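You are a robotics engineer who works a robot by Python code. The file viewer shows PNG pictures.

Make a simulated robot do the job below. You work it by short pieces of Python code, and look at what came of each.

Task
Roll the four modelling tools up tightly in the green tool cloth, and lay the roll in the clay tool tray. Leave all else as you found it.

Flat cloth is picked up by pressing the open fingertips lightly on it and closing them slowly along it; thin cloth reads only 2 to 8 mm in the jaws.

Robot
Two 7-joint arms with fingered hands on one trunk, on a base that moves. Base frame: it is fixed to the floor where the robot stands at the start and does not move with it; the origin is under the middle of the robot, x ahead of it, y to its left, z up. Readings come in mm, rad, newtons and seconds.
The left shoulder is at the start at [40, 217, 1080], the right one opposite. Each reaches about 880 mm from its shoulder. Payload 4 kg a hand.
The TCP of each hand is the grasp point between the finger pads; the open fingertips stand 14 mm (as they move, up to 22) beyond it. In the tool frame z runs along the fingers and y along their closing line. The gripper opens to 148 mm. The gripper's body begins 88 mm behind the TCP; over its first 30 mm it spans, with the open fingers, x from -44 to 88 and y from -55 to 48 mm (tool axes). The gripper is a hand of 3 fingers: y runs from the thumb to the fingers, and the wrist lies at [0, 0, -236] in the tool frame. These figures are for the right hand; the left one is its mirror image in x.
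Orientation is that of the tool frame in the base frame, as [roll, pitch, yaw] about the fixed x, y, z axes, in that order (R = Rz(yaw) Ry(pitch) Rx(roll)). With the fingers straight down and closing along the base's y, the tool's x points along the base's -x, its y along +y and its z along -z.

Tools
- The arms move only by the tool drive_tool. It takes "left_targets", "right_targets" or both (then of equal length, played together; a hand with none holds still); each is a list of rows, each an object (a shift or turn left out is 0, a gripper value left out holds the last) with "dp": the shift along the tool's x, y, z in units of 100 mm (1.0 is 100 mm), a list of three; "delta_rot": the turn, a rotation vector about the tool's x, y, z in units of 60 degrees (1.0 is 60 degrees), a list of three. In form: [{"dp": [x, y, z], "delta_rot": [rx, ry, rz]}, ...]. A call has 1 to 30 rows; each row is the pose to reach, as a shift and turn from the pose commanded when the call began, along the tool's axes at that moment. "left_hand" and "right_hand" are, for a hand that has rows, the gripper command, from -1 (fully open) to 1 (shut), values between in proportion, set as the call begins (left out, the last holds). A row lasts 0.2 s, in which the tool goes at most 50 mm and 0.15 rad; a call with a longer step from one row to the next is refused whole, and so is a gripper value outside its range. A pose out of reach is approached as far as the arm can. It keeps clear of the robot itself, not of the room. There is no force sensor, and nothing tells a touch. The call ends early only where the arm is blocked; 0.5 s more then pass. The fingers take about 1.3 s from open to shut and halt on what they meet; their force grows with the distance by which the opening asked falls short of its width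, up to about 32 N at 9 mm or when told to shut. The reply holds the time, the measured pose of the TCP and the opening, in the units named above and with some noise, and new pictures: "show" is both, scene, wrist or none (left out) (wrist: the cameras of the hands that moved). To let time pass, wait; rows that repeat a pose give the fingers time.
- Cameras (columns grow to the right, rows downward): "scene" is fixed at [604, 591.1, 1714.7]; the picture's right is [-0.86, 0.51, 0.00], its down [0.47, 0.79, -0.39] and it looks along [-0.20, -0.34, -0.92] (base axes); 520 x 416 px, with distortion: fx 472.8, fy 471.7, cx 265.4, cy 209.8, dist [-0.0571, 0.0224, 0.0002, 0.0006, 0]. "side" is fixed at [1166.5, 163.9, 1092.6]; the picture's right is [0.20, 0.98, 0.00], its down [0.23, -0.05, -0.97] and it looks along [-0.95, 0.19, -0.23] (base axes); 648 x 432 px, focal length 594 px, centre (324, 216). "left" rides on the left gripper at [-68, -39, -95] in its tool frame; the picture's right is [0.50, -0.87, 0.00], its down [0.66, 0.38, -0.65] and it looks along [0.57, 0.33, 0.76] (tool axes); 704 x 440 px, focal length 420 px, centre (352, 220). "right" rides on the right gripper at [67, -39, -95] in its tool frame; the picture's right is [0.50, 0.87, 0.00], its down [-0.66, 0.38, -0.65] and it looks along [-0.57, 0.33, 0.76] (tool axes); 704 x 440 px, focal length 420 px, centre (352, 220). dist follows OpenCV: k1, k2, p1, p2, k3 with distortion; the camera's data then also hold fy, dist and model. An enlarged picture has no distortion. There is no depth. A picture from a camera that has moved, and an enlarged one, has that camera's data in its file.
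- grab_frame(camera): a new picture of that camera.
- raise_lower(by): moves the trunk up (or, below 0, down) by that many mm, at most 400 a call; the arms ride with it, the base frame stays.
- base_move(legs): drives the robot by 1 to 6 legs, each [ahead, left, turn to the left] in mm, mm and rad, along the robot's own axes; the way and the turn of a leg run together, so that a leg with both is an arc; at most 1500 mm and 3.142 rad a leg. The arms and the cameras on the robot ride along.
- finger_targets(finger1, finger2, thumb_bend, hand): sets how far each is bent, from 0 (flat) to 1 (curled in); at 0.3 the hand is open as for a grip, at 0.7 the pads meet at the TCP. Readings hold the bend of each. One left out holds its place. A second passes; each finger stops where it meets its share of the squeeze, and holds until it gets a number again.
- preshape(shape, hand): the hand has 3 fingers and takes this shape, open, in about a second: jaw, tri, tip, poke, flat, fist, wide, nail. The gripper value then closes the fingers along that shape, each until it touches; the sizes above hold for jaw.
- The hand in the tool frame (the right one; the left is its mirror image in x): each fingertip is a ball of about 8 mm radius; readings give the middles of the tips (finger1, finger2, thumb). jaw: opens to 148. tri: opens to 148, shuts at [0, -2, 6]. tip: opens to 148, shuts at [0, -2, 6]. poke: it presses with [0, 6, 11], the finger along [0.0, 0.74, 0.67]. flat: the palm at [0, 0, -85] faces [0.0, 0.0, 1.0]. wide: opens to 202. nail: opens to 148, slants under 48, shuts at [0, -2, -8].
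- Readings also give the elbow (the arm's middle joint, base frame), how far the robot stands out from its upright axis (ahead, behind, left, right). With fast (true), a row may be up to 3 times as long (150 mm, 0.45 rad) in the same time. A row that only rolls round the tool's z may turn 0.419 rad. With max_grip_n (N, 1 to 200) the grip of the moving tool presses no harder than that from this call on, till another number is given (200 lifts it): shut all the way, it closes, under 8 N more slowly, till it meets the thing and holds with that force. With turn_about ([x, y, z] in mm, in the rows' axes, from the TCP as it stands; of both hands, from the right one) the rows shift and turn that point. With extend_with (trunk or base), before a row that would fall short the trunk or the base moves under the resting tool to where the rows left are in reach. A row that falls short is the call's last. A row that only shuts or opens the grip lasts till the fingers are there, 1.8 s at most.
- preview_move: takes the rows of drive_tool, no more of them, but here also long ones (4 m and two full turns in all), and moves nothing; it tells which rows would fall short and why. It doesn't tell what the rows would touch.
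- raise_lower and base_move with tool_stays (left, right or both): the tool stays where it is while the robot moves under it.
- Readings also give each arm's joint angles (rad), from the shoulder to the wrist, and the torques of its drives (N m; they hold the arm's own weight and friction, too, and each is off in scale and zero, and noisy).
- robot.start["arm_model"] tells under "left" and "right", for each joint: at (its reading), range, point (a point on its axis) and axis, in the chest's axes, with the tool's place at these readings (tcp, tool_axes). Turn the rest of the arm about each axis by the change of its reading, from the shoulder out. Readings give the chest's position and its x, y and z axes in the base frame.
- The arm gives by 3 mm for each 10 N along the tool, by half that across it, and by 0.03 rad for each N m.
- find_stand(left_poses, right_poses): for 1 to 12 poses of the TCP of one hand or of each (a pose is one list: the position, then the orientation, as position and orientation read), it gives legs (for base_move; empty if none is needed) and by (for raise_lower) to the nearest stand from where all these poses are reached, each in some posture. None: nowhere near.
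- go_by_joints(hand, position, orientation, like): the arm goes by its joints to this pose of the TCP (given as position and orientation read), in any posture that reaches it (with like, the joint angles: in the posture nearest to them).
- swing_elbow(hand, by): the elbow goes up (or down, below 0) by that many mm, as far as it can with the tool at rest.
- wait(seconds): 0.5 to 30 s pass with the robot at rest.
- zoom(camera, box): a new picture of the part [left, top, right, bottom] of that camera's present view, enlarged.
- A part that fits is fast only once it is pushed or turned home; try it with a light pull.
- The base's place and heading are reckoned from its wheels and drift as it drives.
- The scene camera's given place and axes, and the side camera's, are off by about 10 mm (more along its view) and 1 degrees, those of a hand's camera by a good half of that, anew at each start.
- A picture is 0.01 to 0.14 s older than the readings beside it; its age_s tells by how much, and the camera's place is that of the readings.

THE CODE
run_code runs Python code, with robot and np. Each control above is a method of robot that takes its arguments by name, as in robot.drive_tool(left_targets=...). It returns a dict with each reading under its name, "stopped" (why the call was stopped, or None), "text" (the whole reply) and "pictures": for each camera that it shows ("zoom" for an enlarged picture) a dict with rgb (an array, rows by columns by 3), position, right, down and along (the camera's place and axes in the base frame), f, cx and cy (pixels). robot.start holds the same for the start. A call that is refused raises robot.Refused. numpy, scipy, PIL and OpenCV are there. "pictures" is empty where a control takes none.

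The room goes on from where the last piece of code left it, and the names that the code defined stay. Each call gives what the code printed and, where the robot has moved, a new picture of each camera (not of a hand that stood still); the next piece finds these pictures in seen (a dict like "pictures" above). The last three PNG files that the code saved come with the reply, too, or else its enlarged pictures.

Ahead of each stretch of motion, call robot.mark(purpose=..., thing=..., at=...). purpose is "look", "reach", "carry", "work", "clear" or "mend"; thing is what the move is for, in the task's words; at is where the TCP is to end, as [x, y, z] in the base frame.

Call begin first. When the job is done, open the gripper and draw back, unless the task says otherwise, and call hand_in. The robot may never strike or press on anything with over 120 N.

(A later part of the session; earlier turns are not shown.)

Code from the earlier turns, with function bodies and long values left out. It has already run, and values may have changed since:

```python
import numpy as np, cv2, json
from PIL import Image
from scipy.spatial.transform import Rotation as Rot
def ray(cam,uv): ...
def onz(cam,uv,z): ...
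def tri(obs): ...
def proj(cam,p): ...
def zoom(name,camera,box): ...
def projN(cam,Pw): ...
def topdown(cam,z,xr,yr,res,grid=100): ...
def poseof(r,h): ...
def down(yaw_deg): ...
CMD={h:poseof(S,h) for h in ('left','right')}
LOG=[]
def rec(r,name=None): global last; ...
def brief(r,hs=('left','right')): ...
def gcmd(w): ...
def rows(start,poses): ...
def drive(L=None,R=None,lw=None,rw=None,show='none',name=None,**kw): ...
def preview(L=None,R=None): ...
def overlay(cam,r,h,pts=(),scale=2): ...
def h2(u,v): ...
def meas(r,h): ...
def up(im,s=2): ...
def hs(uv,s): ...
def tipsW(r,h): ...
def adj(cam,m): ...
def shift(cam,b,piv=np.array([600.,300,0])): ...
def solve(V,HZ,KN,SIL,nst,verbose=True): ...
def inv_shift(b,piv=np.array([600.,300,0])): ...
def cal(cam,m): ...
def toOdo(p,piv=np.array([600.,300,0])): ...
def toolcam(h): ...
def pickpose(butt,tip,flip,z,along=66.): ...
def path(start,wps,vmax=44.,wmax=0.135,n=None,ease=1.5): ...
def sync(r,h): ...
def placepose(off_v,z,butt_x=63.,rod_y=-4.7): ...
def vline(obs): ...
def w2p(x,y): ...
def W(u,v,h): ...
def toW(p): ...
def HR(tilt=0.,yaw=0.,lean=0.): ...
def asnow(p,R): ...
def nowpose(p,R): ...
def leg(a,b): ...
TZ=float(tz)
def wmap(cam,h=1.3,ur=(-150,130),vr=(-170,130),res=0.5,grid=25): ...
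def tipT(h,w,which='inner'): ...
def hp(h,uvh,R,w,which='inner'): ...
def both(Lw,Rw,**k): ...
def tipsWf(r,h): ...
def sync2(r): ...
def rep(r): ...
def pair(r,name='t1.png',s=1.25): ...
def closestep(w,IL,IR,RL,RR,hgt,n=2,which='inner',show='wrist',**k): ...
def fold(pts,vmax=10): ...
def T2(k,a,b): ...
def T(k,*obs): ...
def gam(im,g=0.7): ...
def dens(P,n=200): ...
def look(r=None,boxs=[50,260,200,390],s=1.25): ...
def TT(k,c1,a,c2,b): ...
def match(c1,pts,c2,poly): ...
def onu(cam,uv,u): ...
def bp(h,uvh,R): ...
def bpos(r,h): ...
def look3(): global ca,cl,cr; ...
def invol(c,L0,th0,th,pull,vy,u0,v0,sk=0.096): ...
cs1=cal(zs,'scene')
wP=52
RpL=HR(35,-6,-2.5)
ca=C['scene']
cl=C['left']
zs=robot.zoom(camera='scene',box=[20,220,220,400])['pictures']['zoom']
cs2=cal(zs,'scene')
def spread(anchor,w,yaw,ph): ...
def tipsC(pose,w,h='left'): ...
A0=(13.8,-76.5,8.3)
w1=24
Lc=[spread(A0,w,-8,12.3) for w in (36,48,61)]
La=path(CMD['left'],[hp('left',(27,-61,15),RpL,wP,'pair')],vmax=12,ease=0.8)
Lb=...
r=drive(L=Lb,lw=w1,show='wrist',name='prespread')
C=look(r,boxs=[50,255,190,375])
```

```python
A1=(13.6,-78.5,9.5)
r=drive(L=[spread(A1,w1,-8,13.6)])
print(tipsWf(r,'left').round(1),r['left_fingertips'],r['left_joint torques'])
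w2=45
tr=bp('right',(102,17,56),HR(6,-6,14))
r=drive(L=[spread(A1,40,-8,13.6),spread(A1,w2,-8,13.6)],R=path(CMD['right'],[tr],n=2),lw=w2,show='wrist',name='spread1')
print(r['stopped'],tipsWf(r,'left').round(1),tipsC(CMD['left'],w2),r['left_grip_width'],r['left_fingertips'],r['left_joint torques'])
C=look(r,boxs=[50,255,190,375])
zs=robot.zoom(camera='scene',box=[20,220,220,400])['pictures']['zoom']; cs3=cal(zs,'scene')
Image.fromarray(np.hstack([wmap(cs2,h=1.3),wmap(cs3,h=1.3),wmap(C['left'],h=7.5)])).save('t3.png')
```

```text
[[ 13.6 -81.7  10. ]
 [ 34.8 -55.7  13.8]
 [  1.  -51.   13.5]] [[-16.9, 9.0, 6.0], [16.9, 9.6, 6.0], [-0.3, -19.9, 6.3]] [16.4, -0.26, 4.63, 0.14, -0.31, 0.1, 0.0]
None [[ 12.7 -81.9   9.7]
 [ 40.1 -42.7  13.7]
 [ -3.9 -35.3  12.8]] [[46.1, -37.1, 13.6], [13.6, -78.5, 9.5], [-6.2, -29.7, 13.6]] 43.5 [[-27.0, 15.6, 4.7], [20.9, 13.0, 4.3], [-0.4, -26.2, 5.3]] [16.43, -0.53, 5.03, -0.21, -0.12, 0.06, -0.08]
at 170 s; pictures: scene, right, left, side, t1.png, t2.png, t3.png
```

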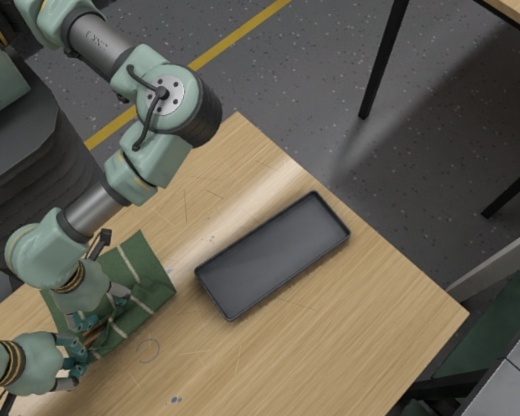

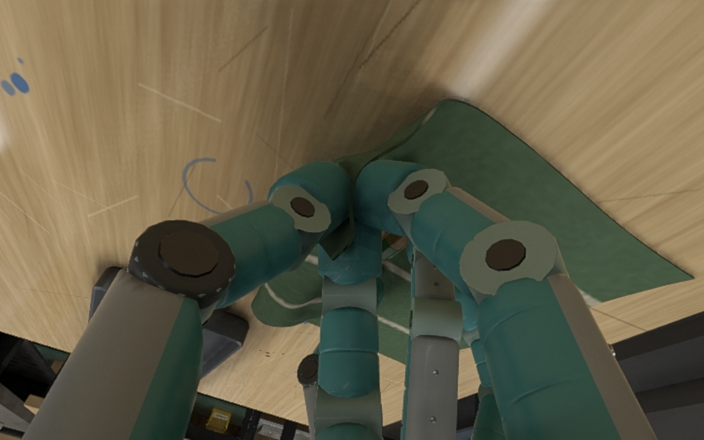

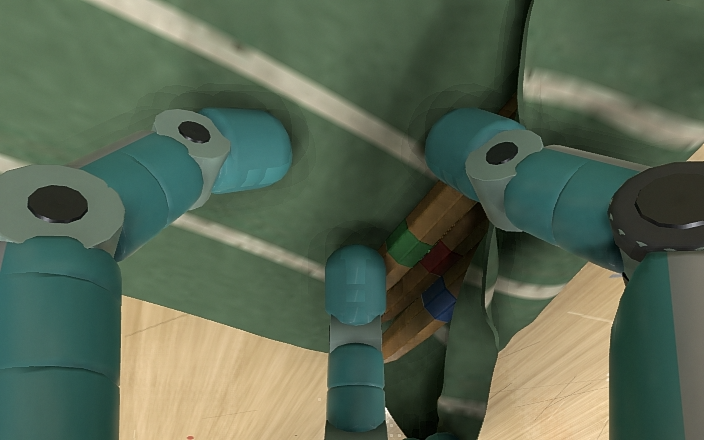

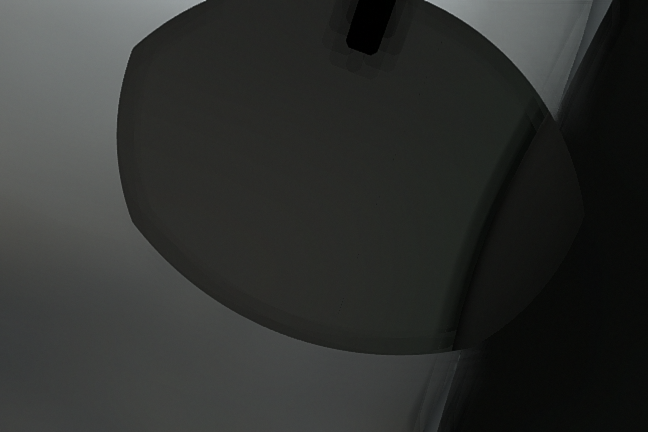

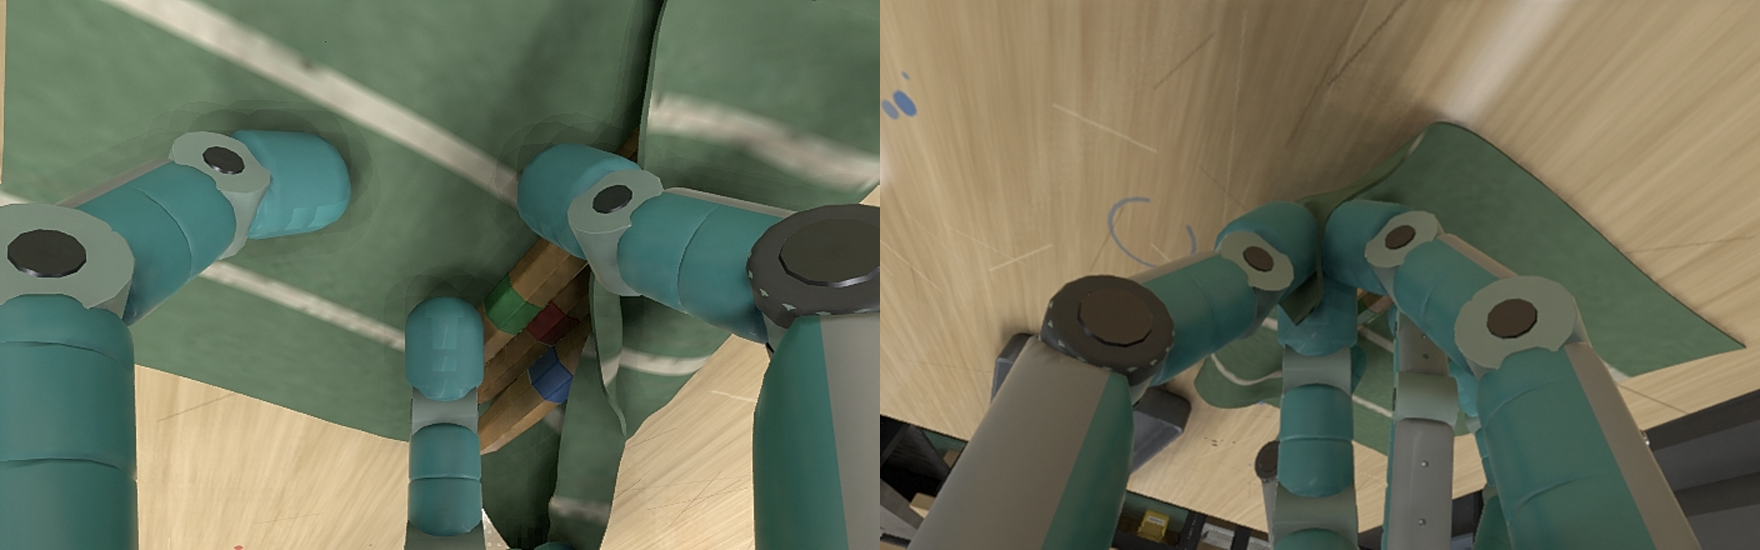

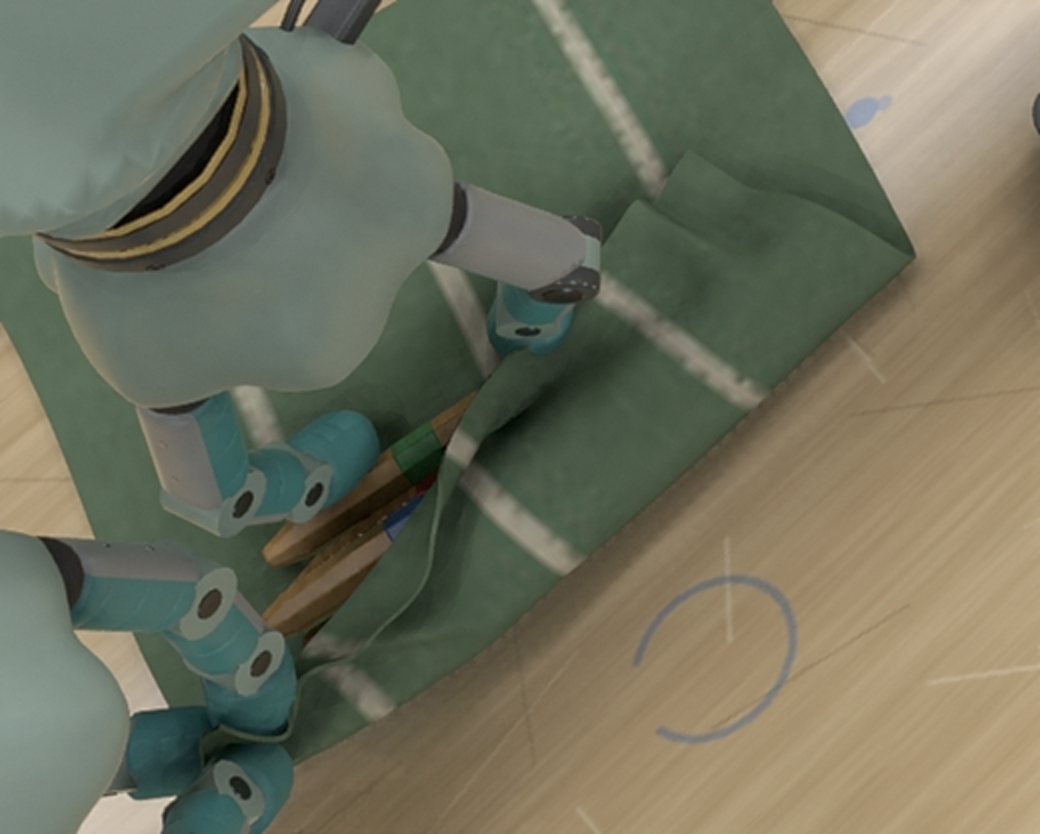

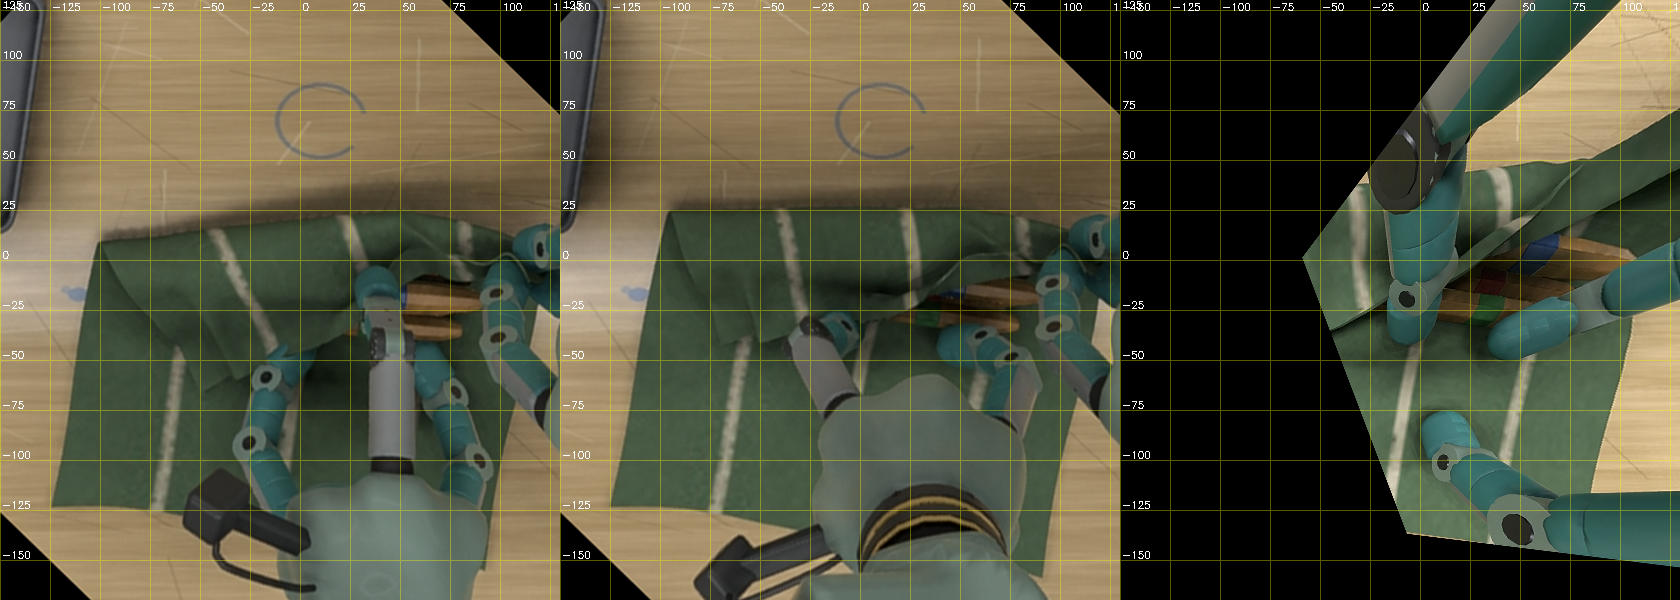

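```python
w3=68
tr=bp('right',(101,14,46),HR(8,-7,14))
r=drive(L=[spread(A1,62,-8,13.6),spread(A1,w3,-8,13.6)],R=path(CMD['right'],[tr],n=2),lw=w3,show='wrist',name='spread2')
print(r['stopped'],tipsWf(r,'left').round(1),tipsC(CMD['left'],w3),r['left_grip_width'],r['left_fingertips'],r['left_joint torques'],bpos(r,'right'))
C=look(r,boxs=[50,255,190,375])
zs=robot.zoom(camera='scene',box=[20,220,220,400])['pictures']['zoom']; cs4=cal(zs,'scene')
Image.fromarray(np.hstack([wmap(cs3,h=1.3),wmap(cs4,h=1.3),wmap(C['left'],h=7.5)])).save('t3.png')
```

```text
None [[ 12.6 -86.8  11.5]
 [ 57.9 -24.   15.4]
 [-14.1 -13.1  14.2]] [[58.4, -21.3, 13.6], [13.6, -78.5, 9.5], [-13.7, -11.2, 13.6]] 71.3 [[-41.8, 24.3, 5.2], [35.7, 21.2, 5.4], [-0.2, -42.2, 6.6]] [15.63, 0.0, 4.69, 0.25, -0.01, 0.08, -0.04] [100.5  13.8  45.4]
at 171 s; pictures: scene, right, left, side, t1.png, t2.png, t3.png
```

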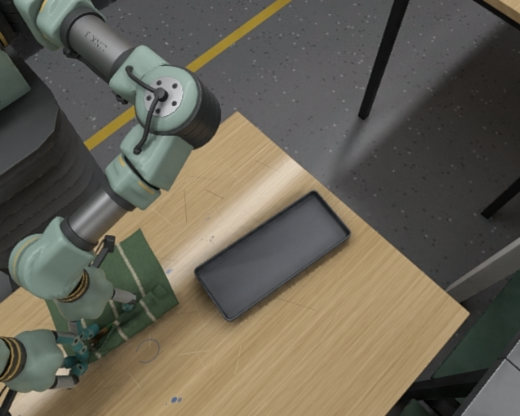

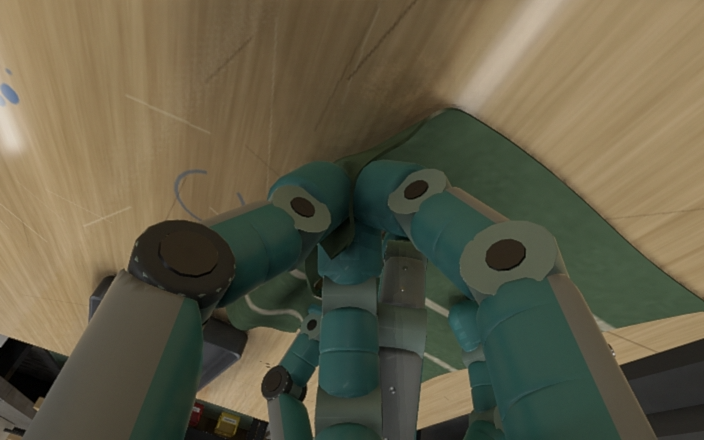

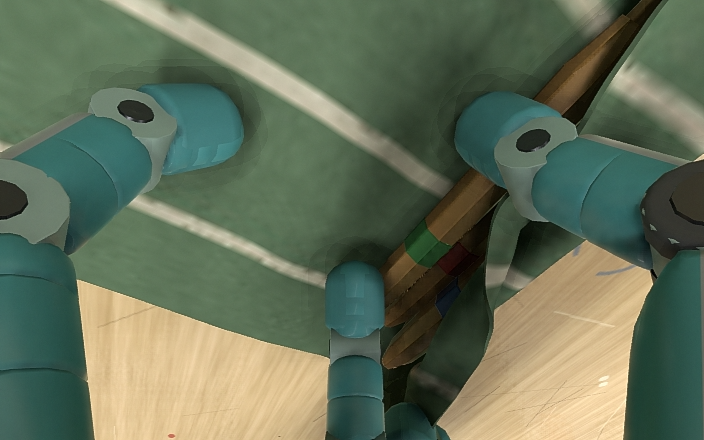

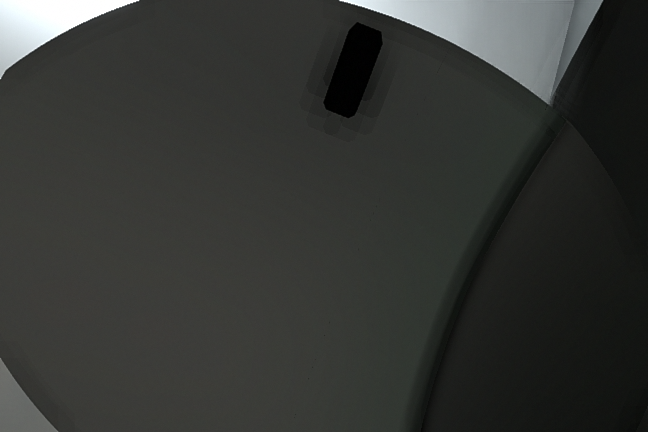

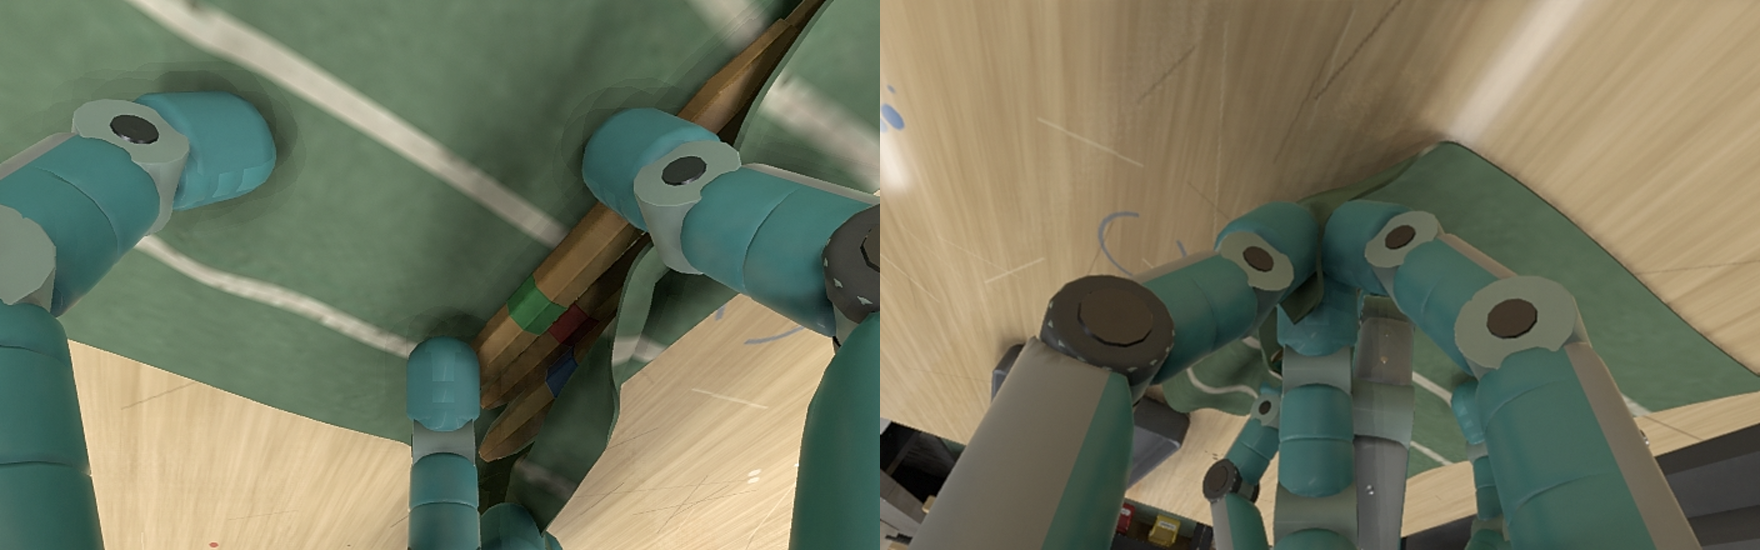

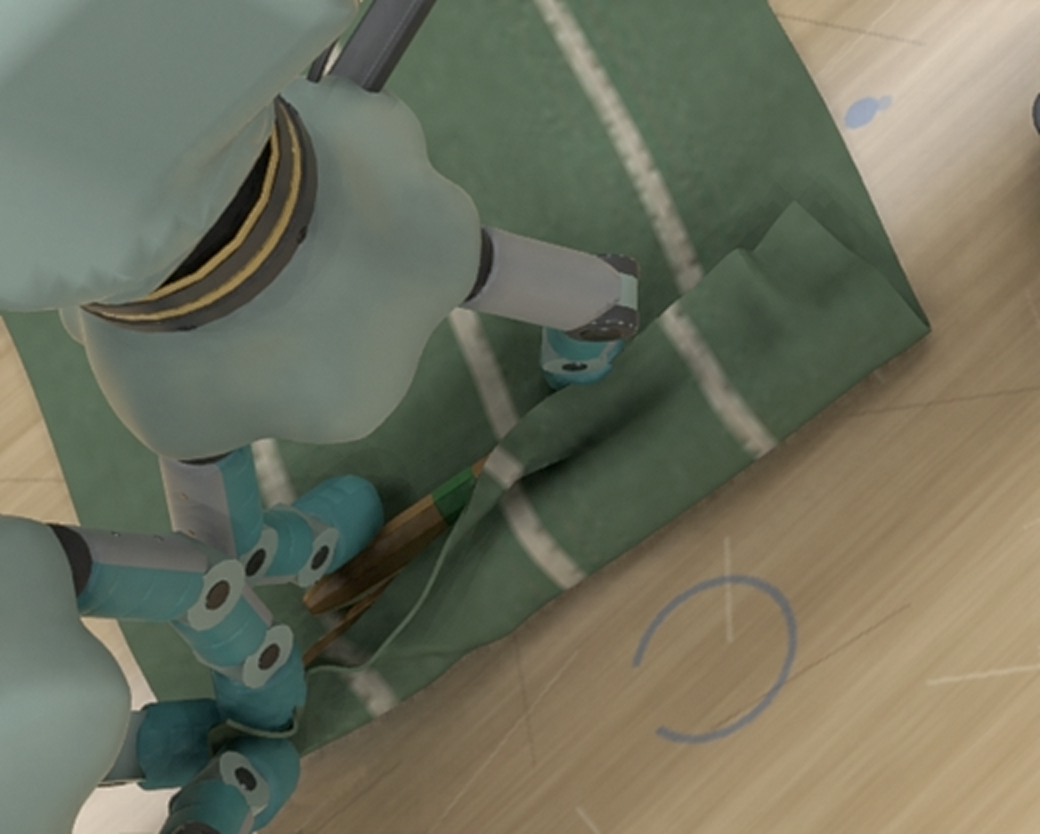

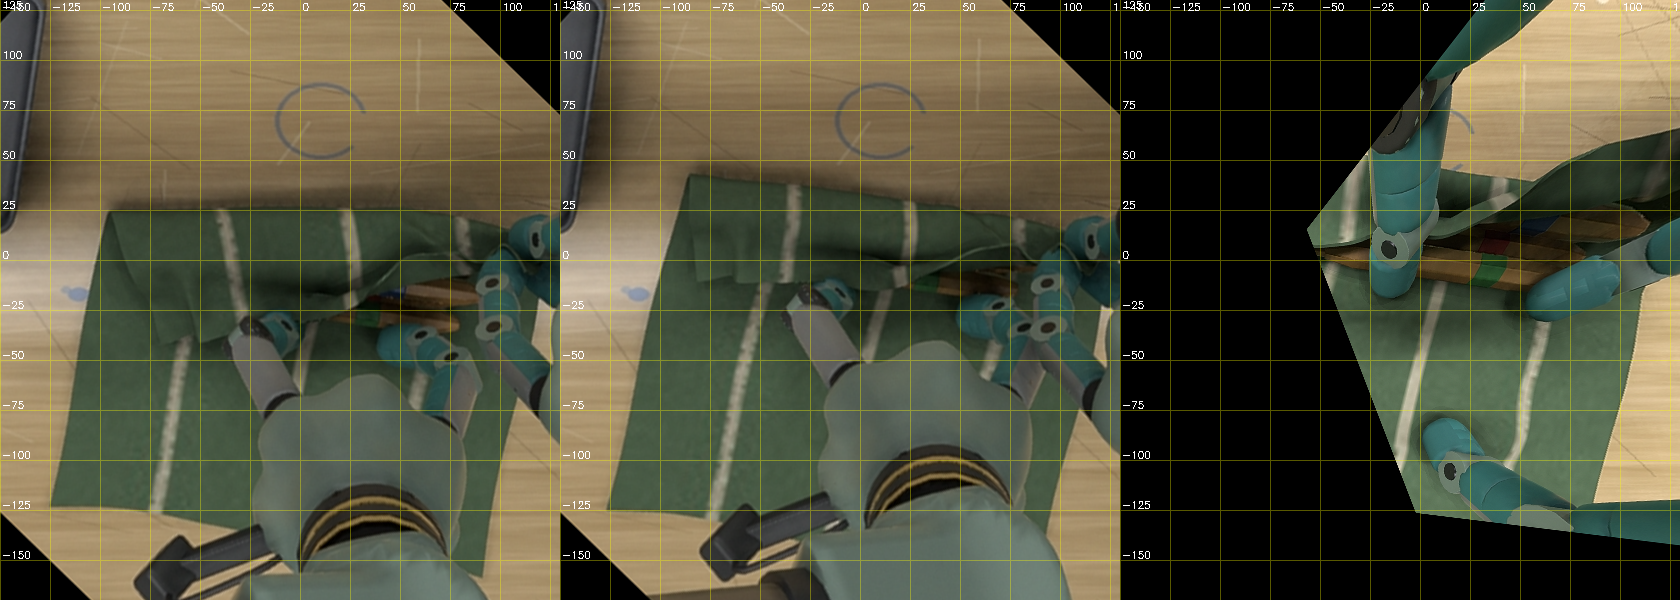

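```python
print(len(LOG),type(LOG[0]))
for i,e in enumerate(LOG):
    try:
        nm,rr=(e if isinstance(e,tuple) else (e.get('name'),e))[:2]
        if 85<rr['time_s']<118:
            print(i,nm,rr['time_s'],'L w',rr['left_grip_width'],tipsWf(rr,'left').round(1).tolist(),'| R w',rr['right_grip_width'],tipsWf(rr,'right').round(1).tolist())
    except Exception as ex: print(i,'err',ex); break
```

```text
71 <class 'tuple'>
38 closeR0 86.9 L w 0.0 [[-70.7, 79.4, 10.1], [-57.1, 78.7, 10.4], [-62.9, 87.8, 11.4]] | R w 0.9 [[67.3, 76.6, 9.8], [45.4, 72.6, 10.1], [57.1, 86.9, 11.1]]
39 ease 88.9 L w 0.0 [[-68.6, 78.2, 11.2], [-57.3, 76.0, 11.5], [-61.3, 85.8, 13.0]] | R w 0.2 [[63.3, 74.9, 11.9], [47.4, 72.8, 11.5], [56.8, 81.8, 12.6]]
40 lift1 91.5 L w 0.0 [[-70.4, 67.2, 29.6], [-56.0, 65.6, 31.6], [-63.7, 76.6, 33.2]] | R w 0.2 [[61.8, 62.3, 35.0], [45.9, 60.2, 34.6], [55.3, 69.2, 36.0]]
41 pressL2 93.6 L w 35.2 [[-90.0, 78.0, 10.9], [-46.5, 76.6, 11.3], [-68.2, 114.5, 18.7]] | R w 0.2 [[63.2, 62.3, 34.9], [47.3, 60.2, 34.5], [56.6, 69.2, 35.8]]
42 closeL2 101.3 L w 0.0 [[-70.8, 77.4, 10.1], [-51.4, 77.7, 11.0], [-61.4, 89.5, 13.2]] | R w 0.2 [[63.1, 62.0, 35.1], [47.2, 59.9, 34.7], [56.6, 68.9, 36.0]]
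43 easeL2 102.2 L w 0.0 [[-68.3, 75.6, 11.3], [-56.8, 77.5, 11.5], [-62.3, 85.6, 11.0]] | R w 0.2 [[63.0, 62.2, 34.9], [47.1, 60.1, 34.5], [56.5, 69.1, 35.8]]
44 liftL2 106.4 L w 0.0 [[-68.1, 74.1, 19.8], [-56.6, 76.0, 19.9], [-61.5, 85.5, 20.0]] | R w 0.2 [[63.3, 62.4, 34.9], [47.4, 60.3, 34.5], [56.7, 69.2, 35.8]]
45 liftL3 114.9 L w 0.0 [[-66.9, 64.5, 36.1], [-55.5, 66.4, 36.3], [-60.4, 75.9, 36.7]] | R w 0.2 [[63.3, 62.4, 34.9], [47.4, 60.3, 34.5], [56.7, 69.2, 35.8]]
46 foldA 117.2 L w 0.0 [[-85.9, 29.5, 63.9], [-74.4, 31.4, 64.3], [-79.3, 40.8, 65.6]] | R w 0.2 [[71.7, 28.0, 63.1], [55.8, 26.0, 62.4], [65.2, 34.7, 64.8]]
at 171 s; pictures: none, as the robot has not moved
```

```python
for i in range(30,39):
    nm,rr=LOG[i][:2]
    print(i,nm,rr['time_s'],'L w',rr['left_grip_width'],tipsWf(rr,'left').round(1).tolist(),'| R w',rr['right_grip_width'],tipsWf(rr,'right').round(1).tolist())
print('right corner',toW(onz(C['right'],(703,312),TZ+1)).round(1))
z=robot.zoom(camera='left',box=[340,0,704,400])['pictures']['zoom']; Image.fromarray(up(gam(z['rgb'],.6),2)).save('t1.png')
z=robot.zoom(camera='scene',box=[80,290,185,365])['pictures']['zoom']; Image.fromarray(up(gam(z['rgb'],.6),2)).save('t2.png')
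```

```text
30 ready 66.4 L w 37.7 [[-238.2, -281.4, 116.5], [-262.1, -320.4, 116.5], [-215.7, -321.1, 124.8]] | R w 35.7 [[-354.4, -474.5, 117.5], [-330.9, -434.9, 118.3], [-309.3, -475.7, 125.4]]
31 base2 73.2 L w 37.7 [[-107.5, 29.6, 116.1], [-61.8, 29.1, 116.1], [-85.0, 69.3, 124.4]] | R w 35.7 [[116.9, 26.5, 117.4], [70.9, 26.5, 118.3], [95.0, 66.0, 125.2]]
32 hoverF1 74.9 L w 37.7 [[-107.2, 76.2, 14.3], [-61.5, 76.4, 14.3], [-85.2, 116.3, 22.3]] | R w 35.7 [[98.5, 75.0, 13.9], [52.5, 74.2, 14.4], [75.8, 114.0, 21.6]]
33 pressF1 76.4 L w 38.6 [[-104.0, 79.0, 10.7], [-58.4, 78.9, 9.9], [-80.0, 117.1, 16.0]] | R w 36.2 [[92.4, 74.8, 11.0], [48.5, 74.4, 10.1], [70.2, 113.9, 17.4]]
34 close28 77.4 L w 28.8 [[-93.1, 79.8, 10.5], [-60.6, 78.6, 9.1], [-76.1, 109.9, 15.9]] | R w 25.2 [[71.9, 79.8, 16.2], [60.6, 82.4, 17.6], [66.5, 94.6, 16.8]]
35 close19 79.0 L w 21.7 [[-80.1, 80.6, 13.1], [-62.8, 79.9, 12.4], [-72.0, 95.0, 14.5]] | R w 18.9 [[68.0, 79.8, 13.1], [56.9, 81.2, 13.2], [61.9, 93.1, 13.6]]
36 closeL0 81.8 L w 0.0 [[-71.4, 78.5, 10.0], [-57.8, 78.9, 9.3], [-63.6, 86.9, 11.3]] | R w 19.4 [[81.9, 78.5, 14.0], [50.6, 78.0, 14.1], [65.4, 105.2, 18.9]]
37 pressR2 85.0 L w 0.0 [[-70.7, 79.4, 10.1], [-57.1, 78.7, 10.4], [-62.9, 87.8, 11.4]] | R w 38.2 [[94.3, 74.6, 11.7], [48.0, 75.3, 10.6], [70.9, 114.6, 17.7]]
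38 closeR0 86.9 L w 0.0 [[-70.7, 79.4, 10.1], [-57.1, 78.7, 10.4], [-62.9, 87.8, 11.4]] | R w 0.9 [[67.3, 76.6, 9.8], [45.4, 72.6, 10.1], [57.1, 86.9, 11.1]]
right corner [  79.5 -168.8    1. ]
at 171 s; pictures: t1.png, t2.png
```

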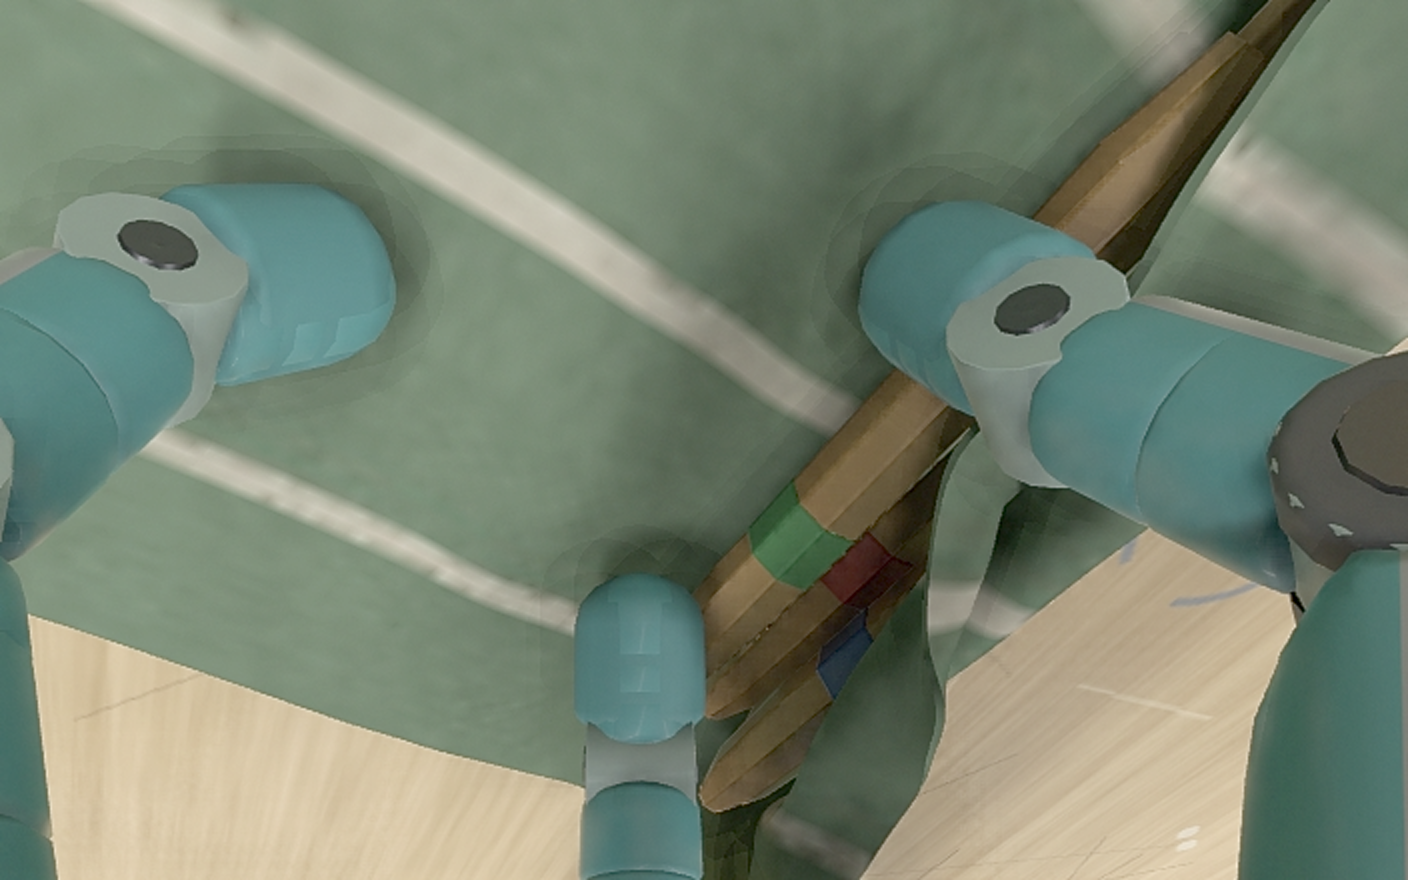

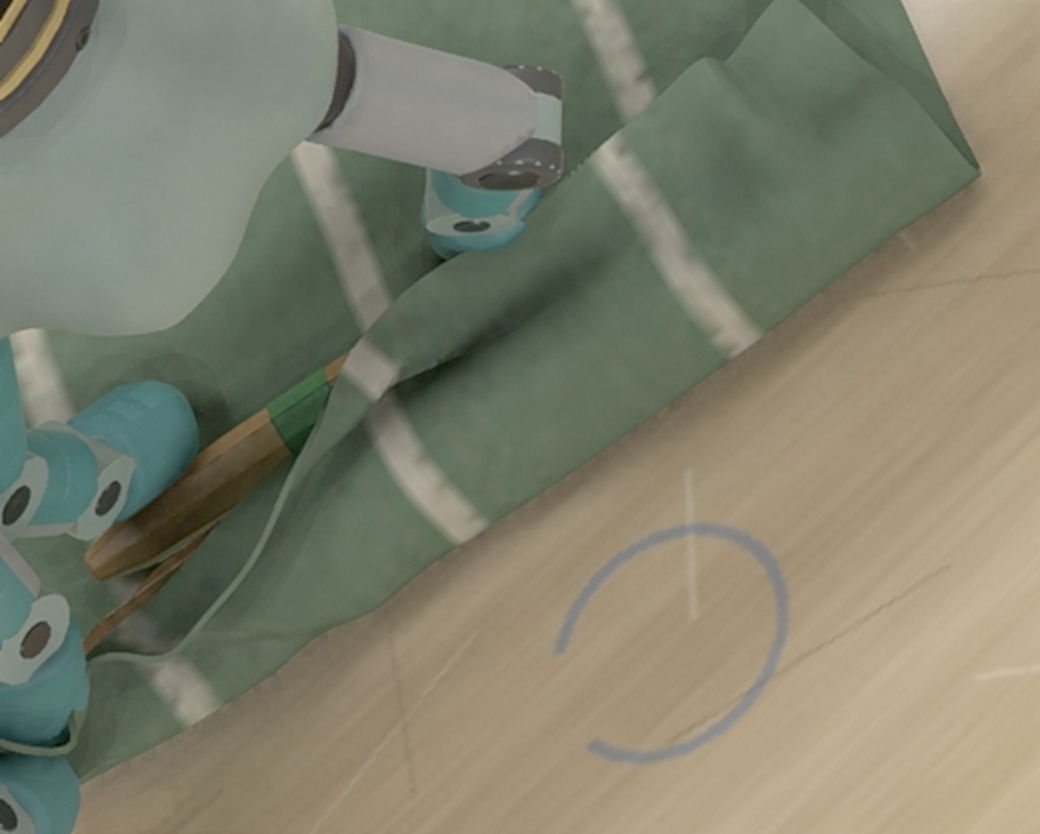

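```python
wT=44
tl=hp('left',(-92,-108,38),HR(5,-8,0),wT,'pair')
La=path(CMD['left'],[spread((13,-80.5,15),w3,-8,18),spread((11,-90,34),w3,-8,38)],vmax=12,ease=0.8)
Lb=path(La[-1],[(hp('left',(-30,-100,55),HR(5,28,0),wT,'pair')),tl],vmax=30,ease=1.2)
tr=bp('right',(106,-6,26),HR(32,-10,17))
Rb=path(CMD['right'],[bp('right',(103,6,40),HR(18,-8,15)),tr],n=len(Lb))
print(len(La),len(Lb))
pv=preview(L=La+Lb,R=[CMD['right']]*len(La)+Rb)
if 'every row is in reach' in pv['text']:
    robot.mark(purpose='work',thing='green tool cloth',at=[float(x) for x in tr[0]])
    r=drive(L=La)
    r=drive(L=Lb,R=Rb,lw=wT,show='wrist',name='laycorner')
    print(r['stopped'],tipsWf(r,'left').round(1),tipsWf(r,'right').round(1),r['left_grip_width'])
    C=look(r,boxs=[50,255,190,375])
    zs=robot.zoom(camera='scene',box=[20,220,220,400])['pictures']['zoom']; cs5=cal(zs,'scene')
    Image.fromarray(np.hstack([wmap(cs5,h=1.3,vr=(-200,100)),wmap(C['left'],h=1.3,vr=(-200,100)),wmap(C['right'],h=1.3,vr=(-200,100))])).save('t3.png')
```

```text
4 9
every row is in reach
left fingertips at the last pose, as now bent (base frame): [[622.0, 203.0, 887.0], [690.0, 210.0, 886.0], [654.0, 264.0, 891.0]]
right fingertips at the last pose, as now bent (base frame): [[836.0, 350.0, 869.0], [823.0, 350.0, 875.0], [831.0, 360.0, 877.0]]
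None [[-117.2 -106.9   37.2]
 [ -65.6 -114.    36.7]
 [ -85.   -66.    40.5]] [[109.9 -10.9  23.7]
 [ 97.7  -7.6  28.4]
 [108.3   0.8  30.7]] 44.2
at 175 s; pictures: scene, right, left, side, t1.png, t2.png, t3.png
```

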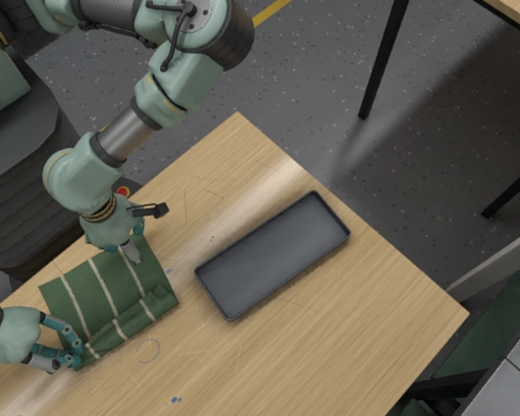

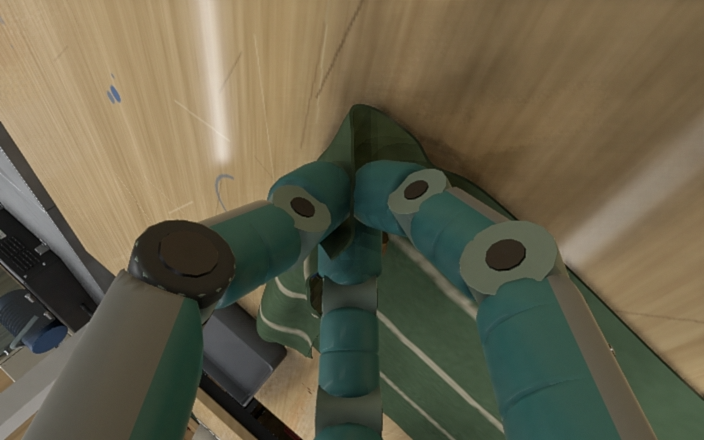

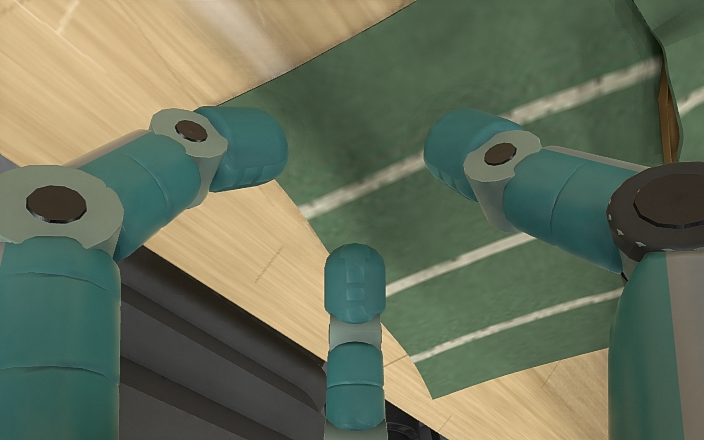

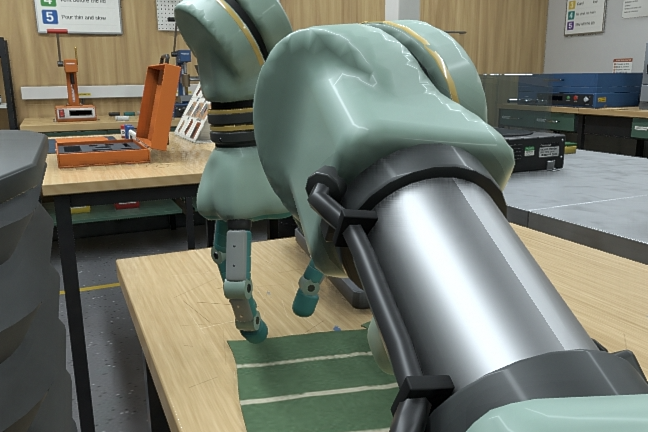

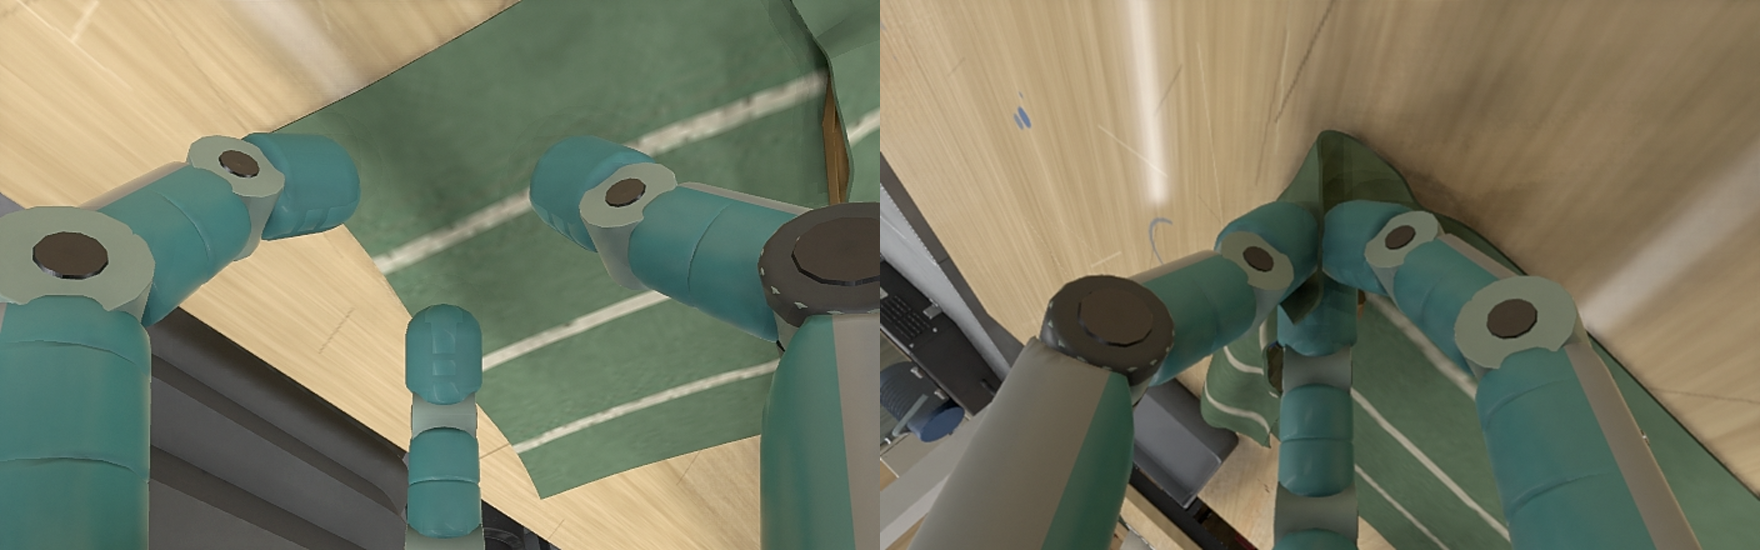

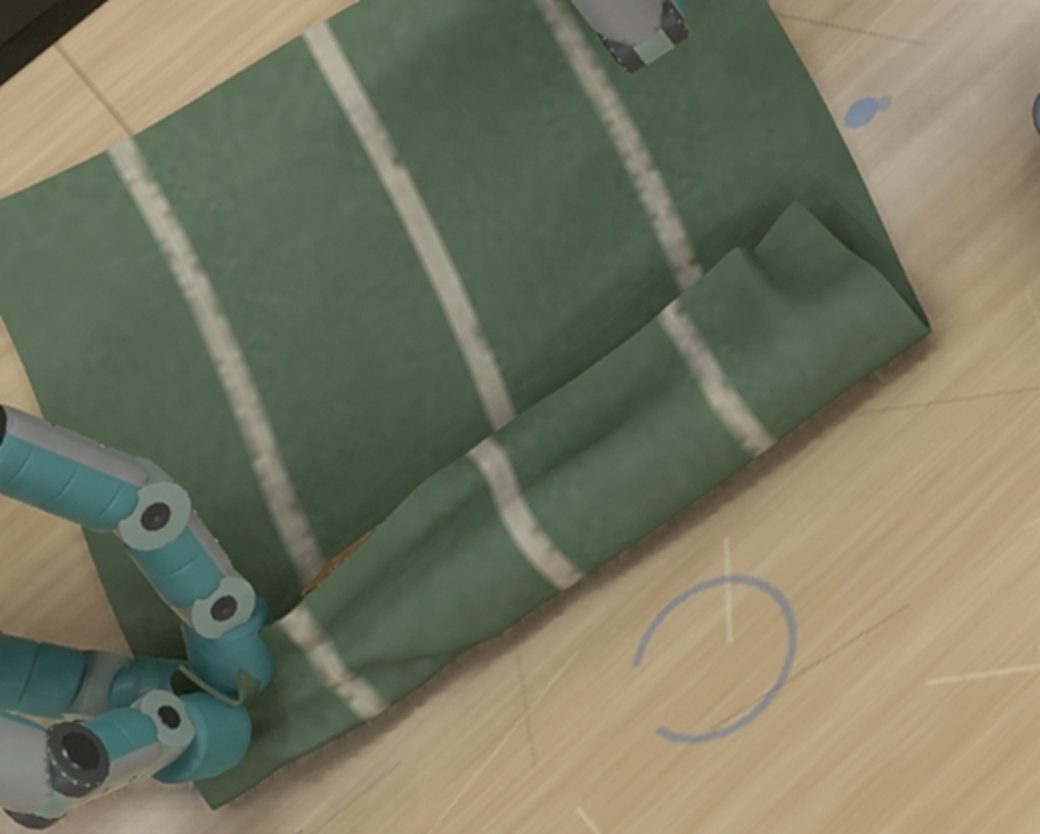

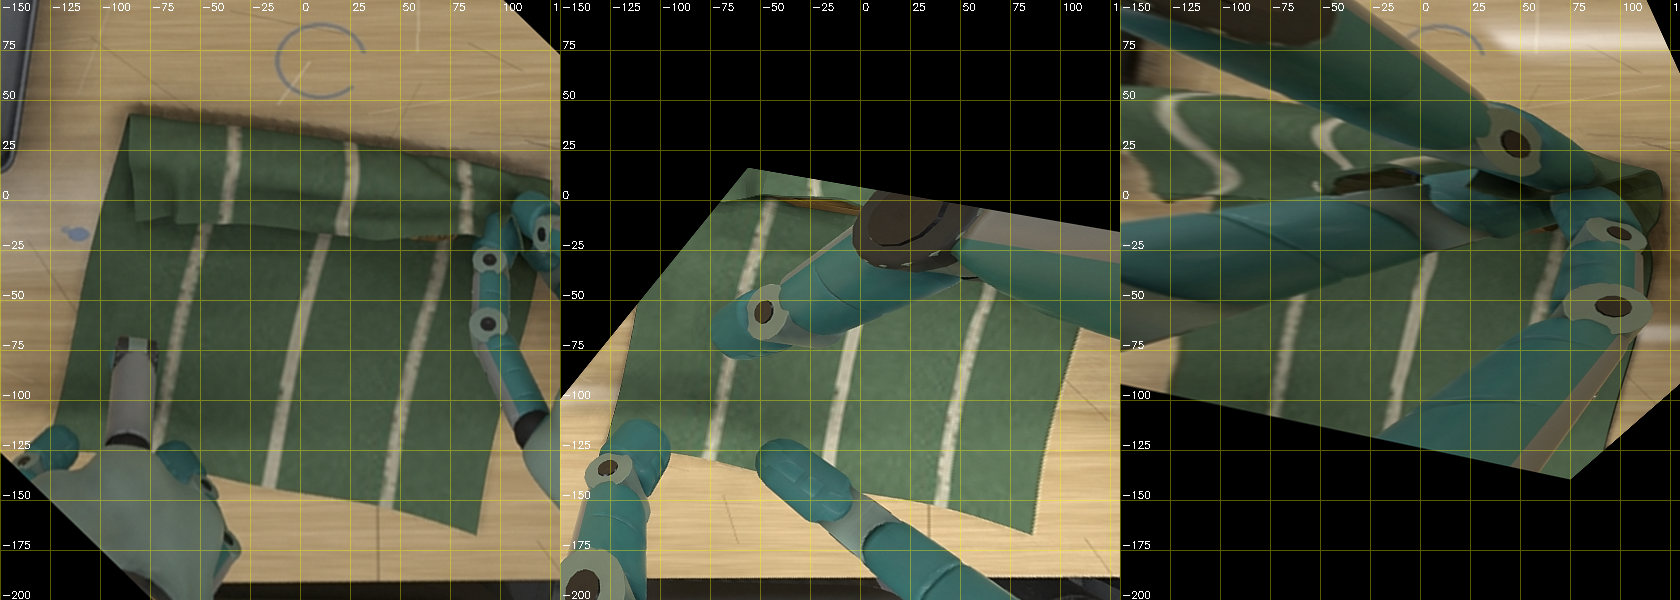

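```python
ca=C['scene']
for nm,q in [('mid stripe end',(484,447)),('right stripe end',(118,147))]: pass
Ra=path(CMD['right'],[bp('right',(107,-10,25.5),HR(31,-10,16)),bp('right',(105,-42,23),HR(24,-11,11))],vmax=10,ease=1.5)
trh=hp('right',(62,-142,38),HR(5,-14,0),wT,'pair')
Rb=path(Ra[-1],[bp('right',(92,-75,40),HR(17,-12,6)),trh],vmax=30,ease=1.2)
pv=preview(R=Ra+Rb); print(len(Ra),len(Rb))
if 'every row is in reach' in pv['text']:
    robot.mark(purpose='clear',thing='green tool cloth',at=[float(x) for x in Ra[-1][0]])
    r=drive(R=Ra,rw=14)
    robot.mark(purpose='reach',thing='green tool cloth',at=[float(x) for x in trh[0]])
    r=drive(R=Rb,rw=wT,show='wrist',name='hoverT')
    print(r['stopped'],tipsWf(r,'left').round(1),tipsWf(r,'right').round(1),r['right_grip_width'])
    C=look(r,boxs=[60,265,190,385])
    zs=robot.zoom(camera='scene',box=[20,220,220,400])['pictures']['zoom']; cs5=cal(zs,'scene')
    Image.fromarray(np.hstack([wmap(cs5,h=1.3,vr=(-200,100)),wmap(C['left'],h=1.3,vr=(-200,100)),wmap(C['right'],h=1.3,vr=(-200,100))])).save('t3.png')
```

```text
every row is in reach
right fingertips at the last pose, as now bent (base frame): [[823.0, 221.0, 885.0], [809.0, 223.0, 885.0], [817.0, 234.0, 886.0]]
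6 5
None [[-117.7 -107.    38.4]
 [ -66.1 -114.    37.8]
 [ -85.5  -66.1   41.7]] [[  85.9 -146.7   35.6]
 [  36.3 -133.9   37.2]
 [  71.2  -96.7   40.1]] 45.4
at 179 s; pictures: scene, right, side, t1.png, t2.png, t3.png
```

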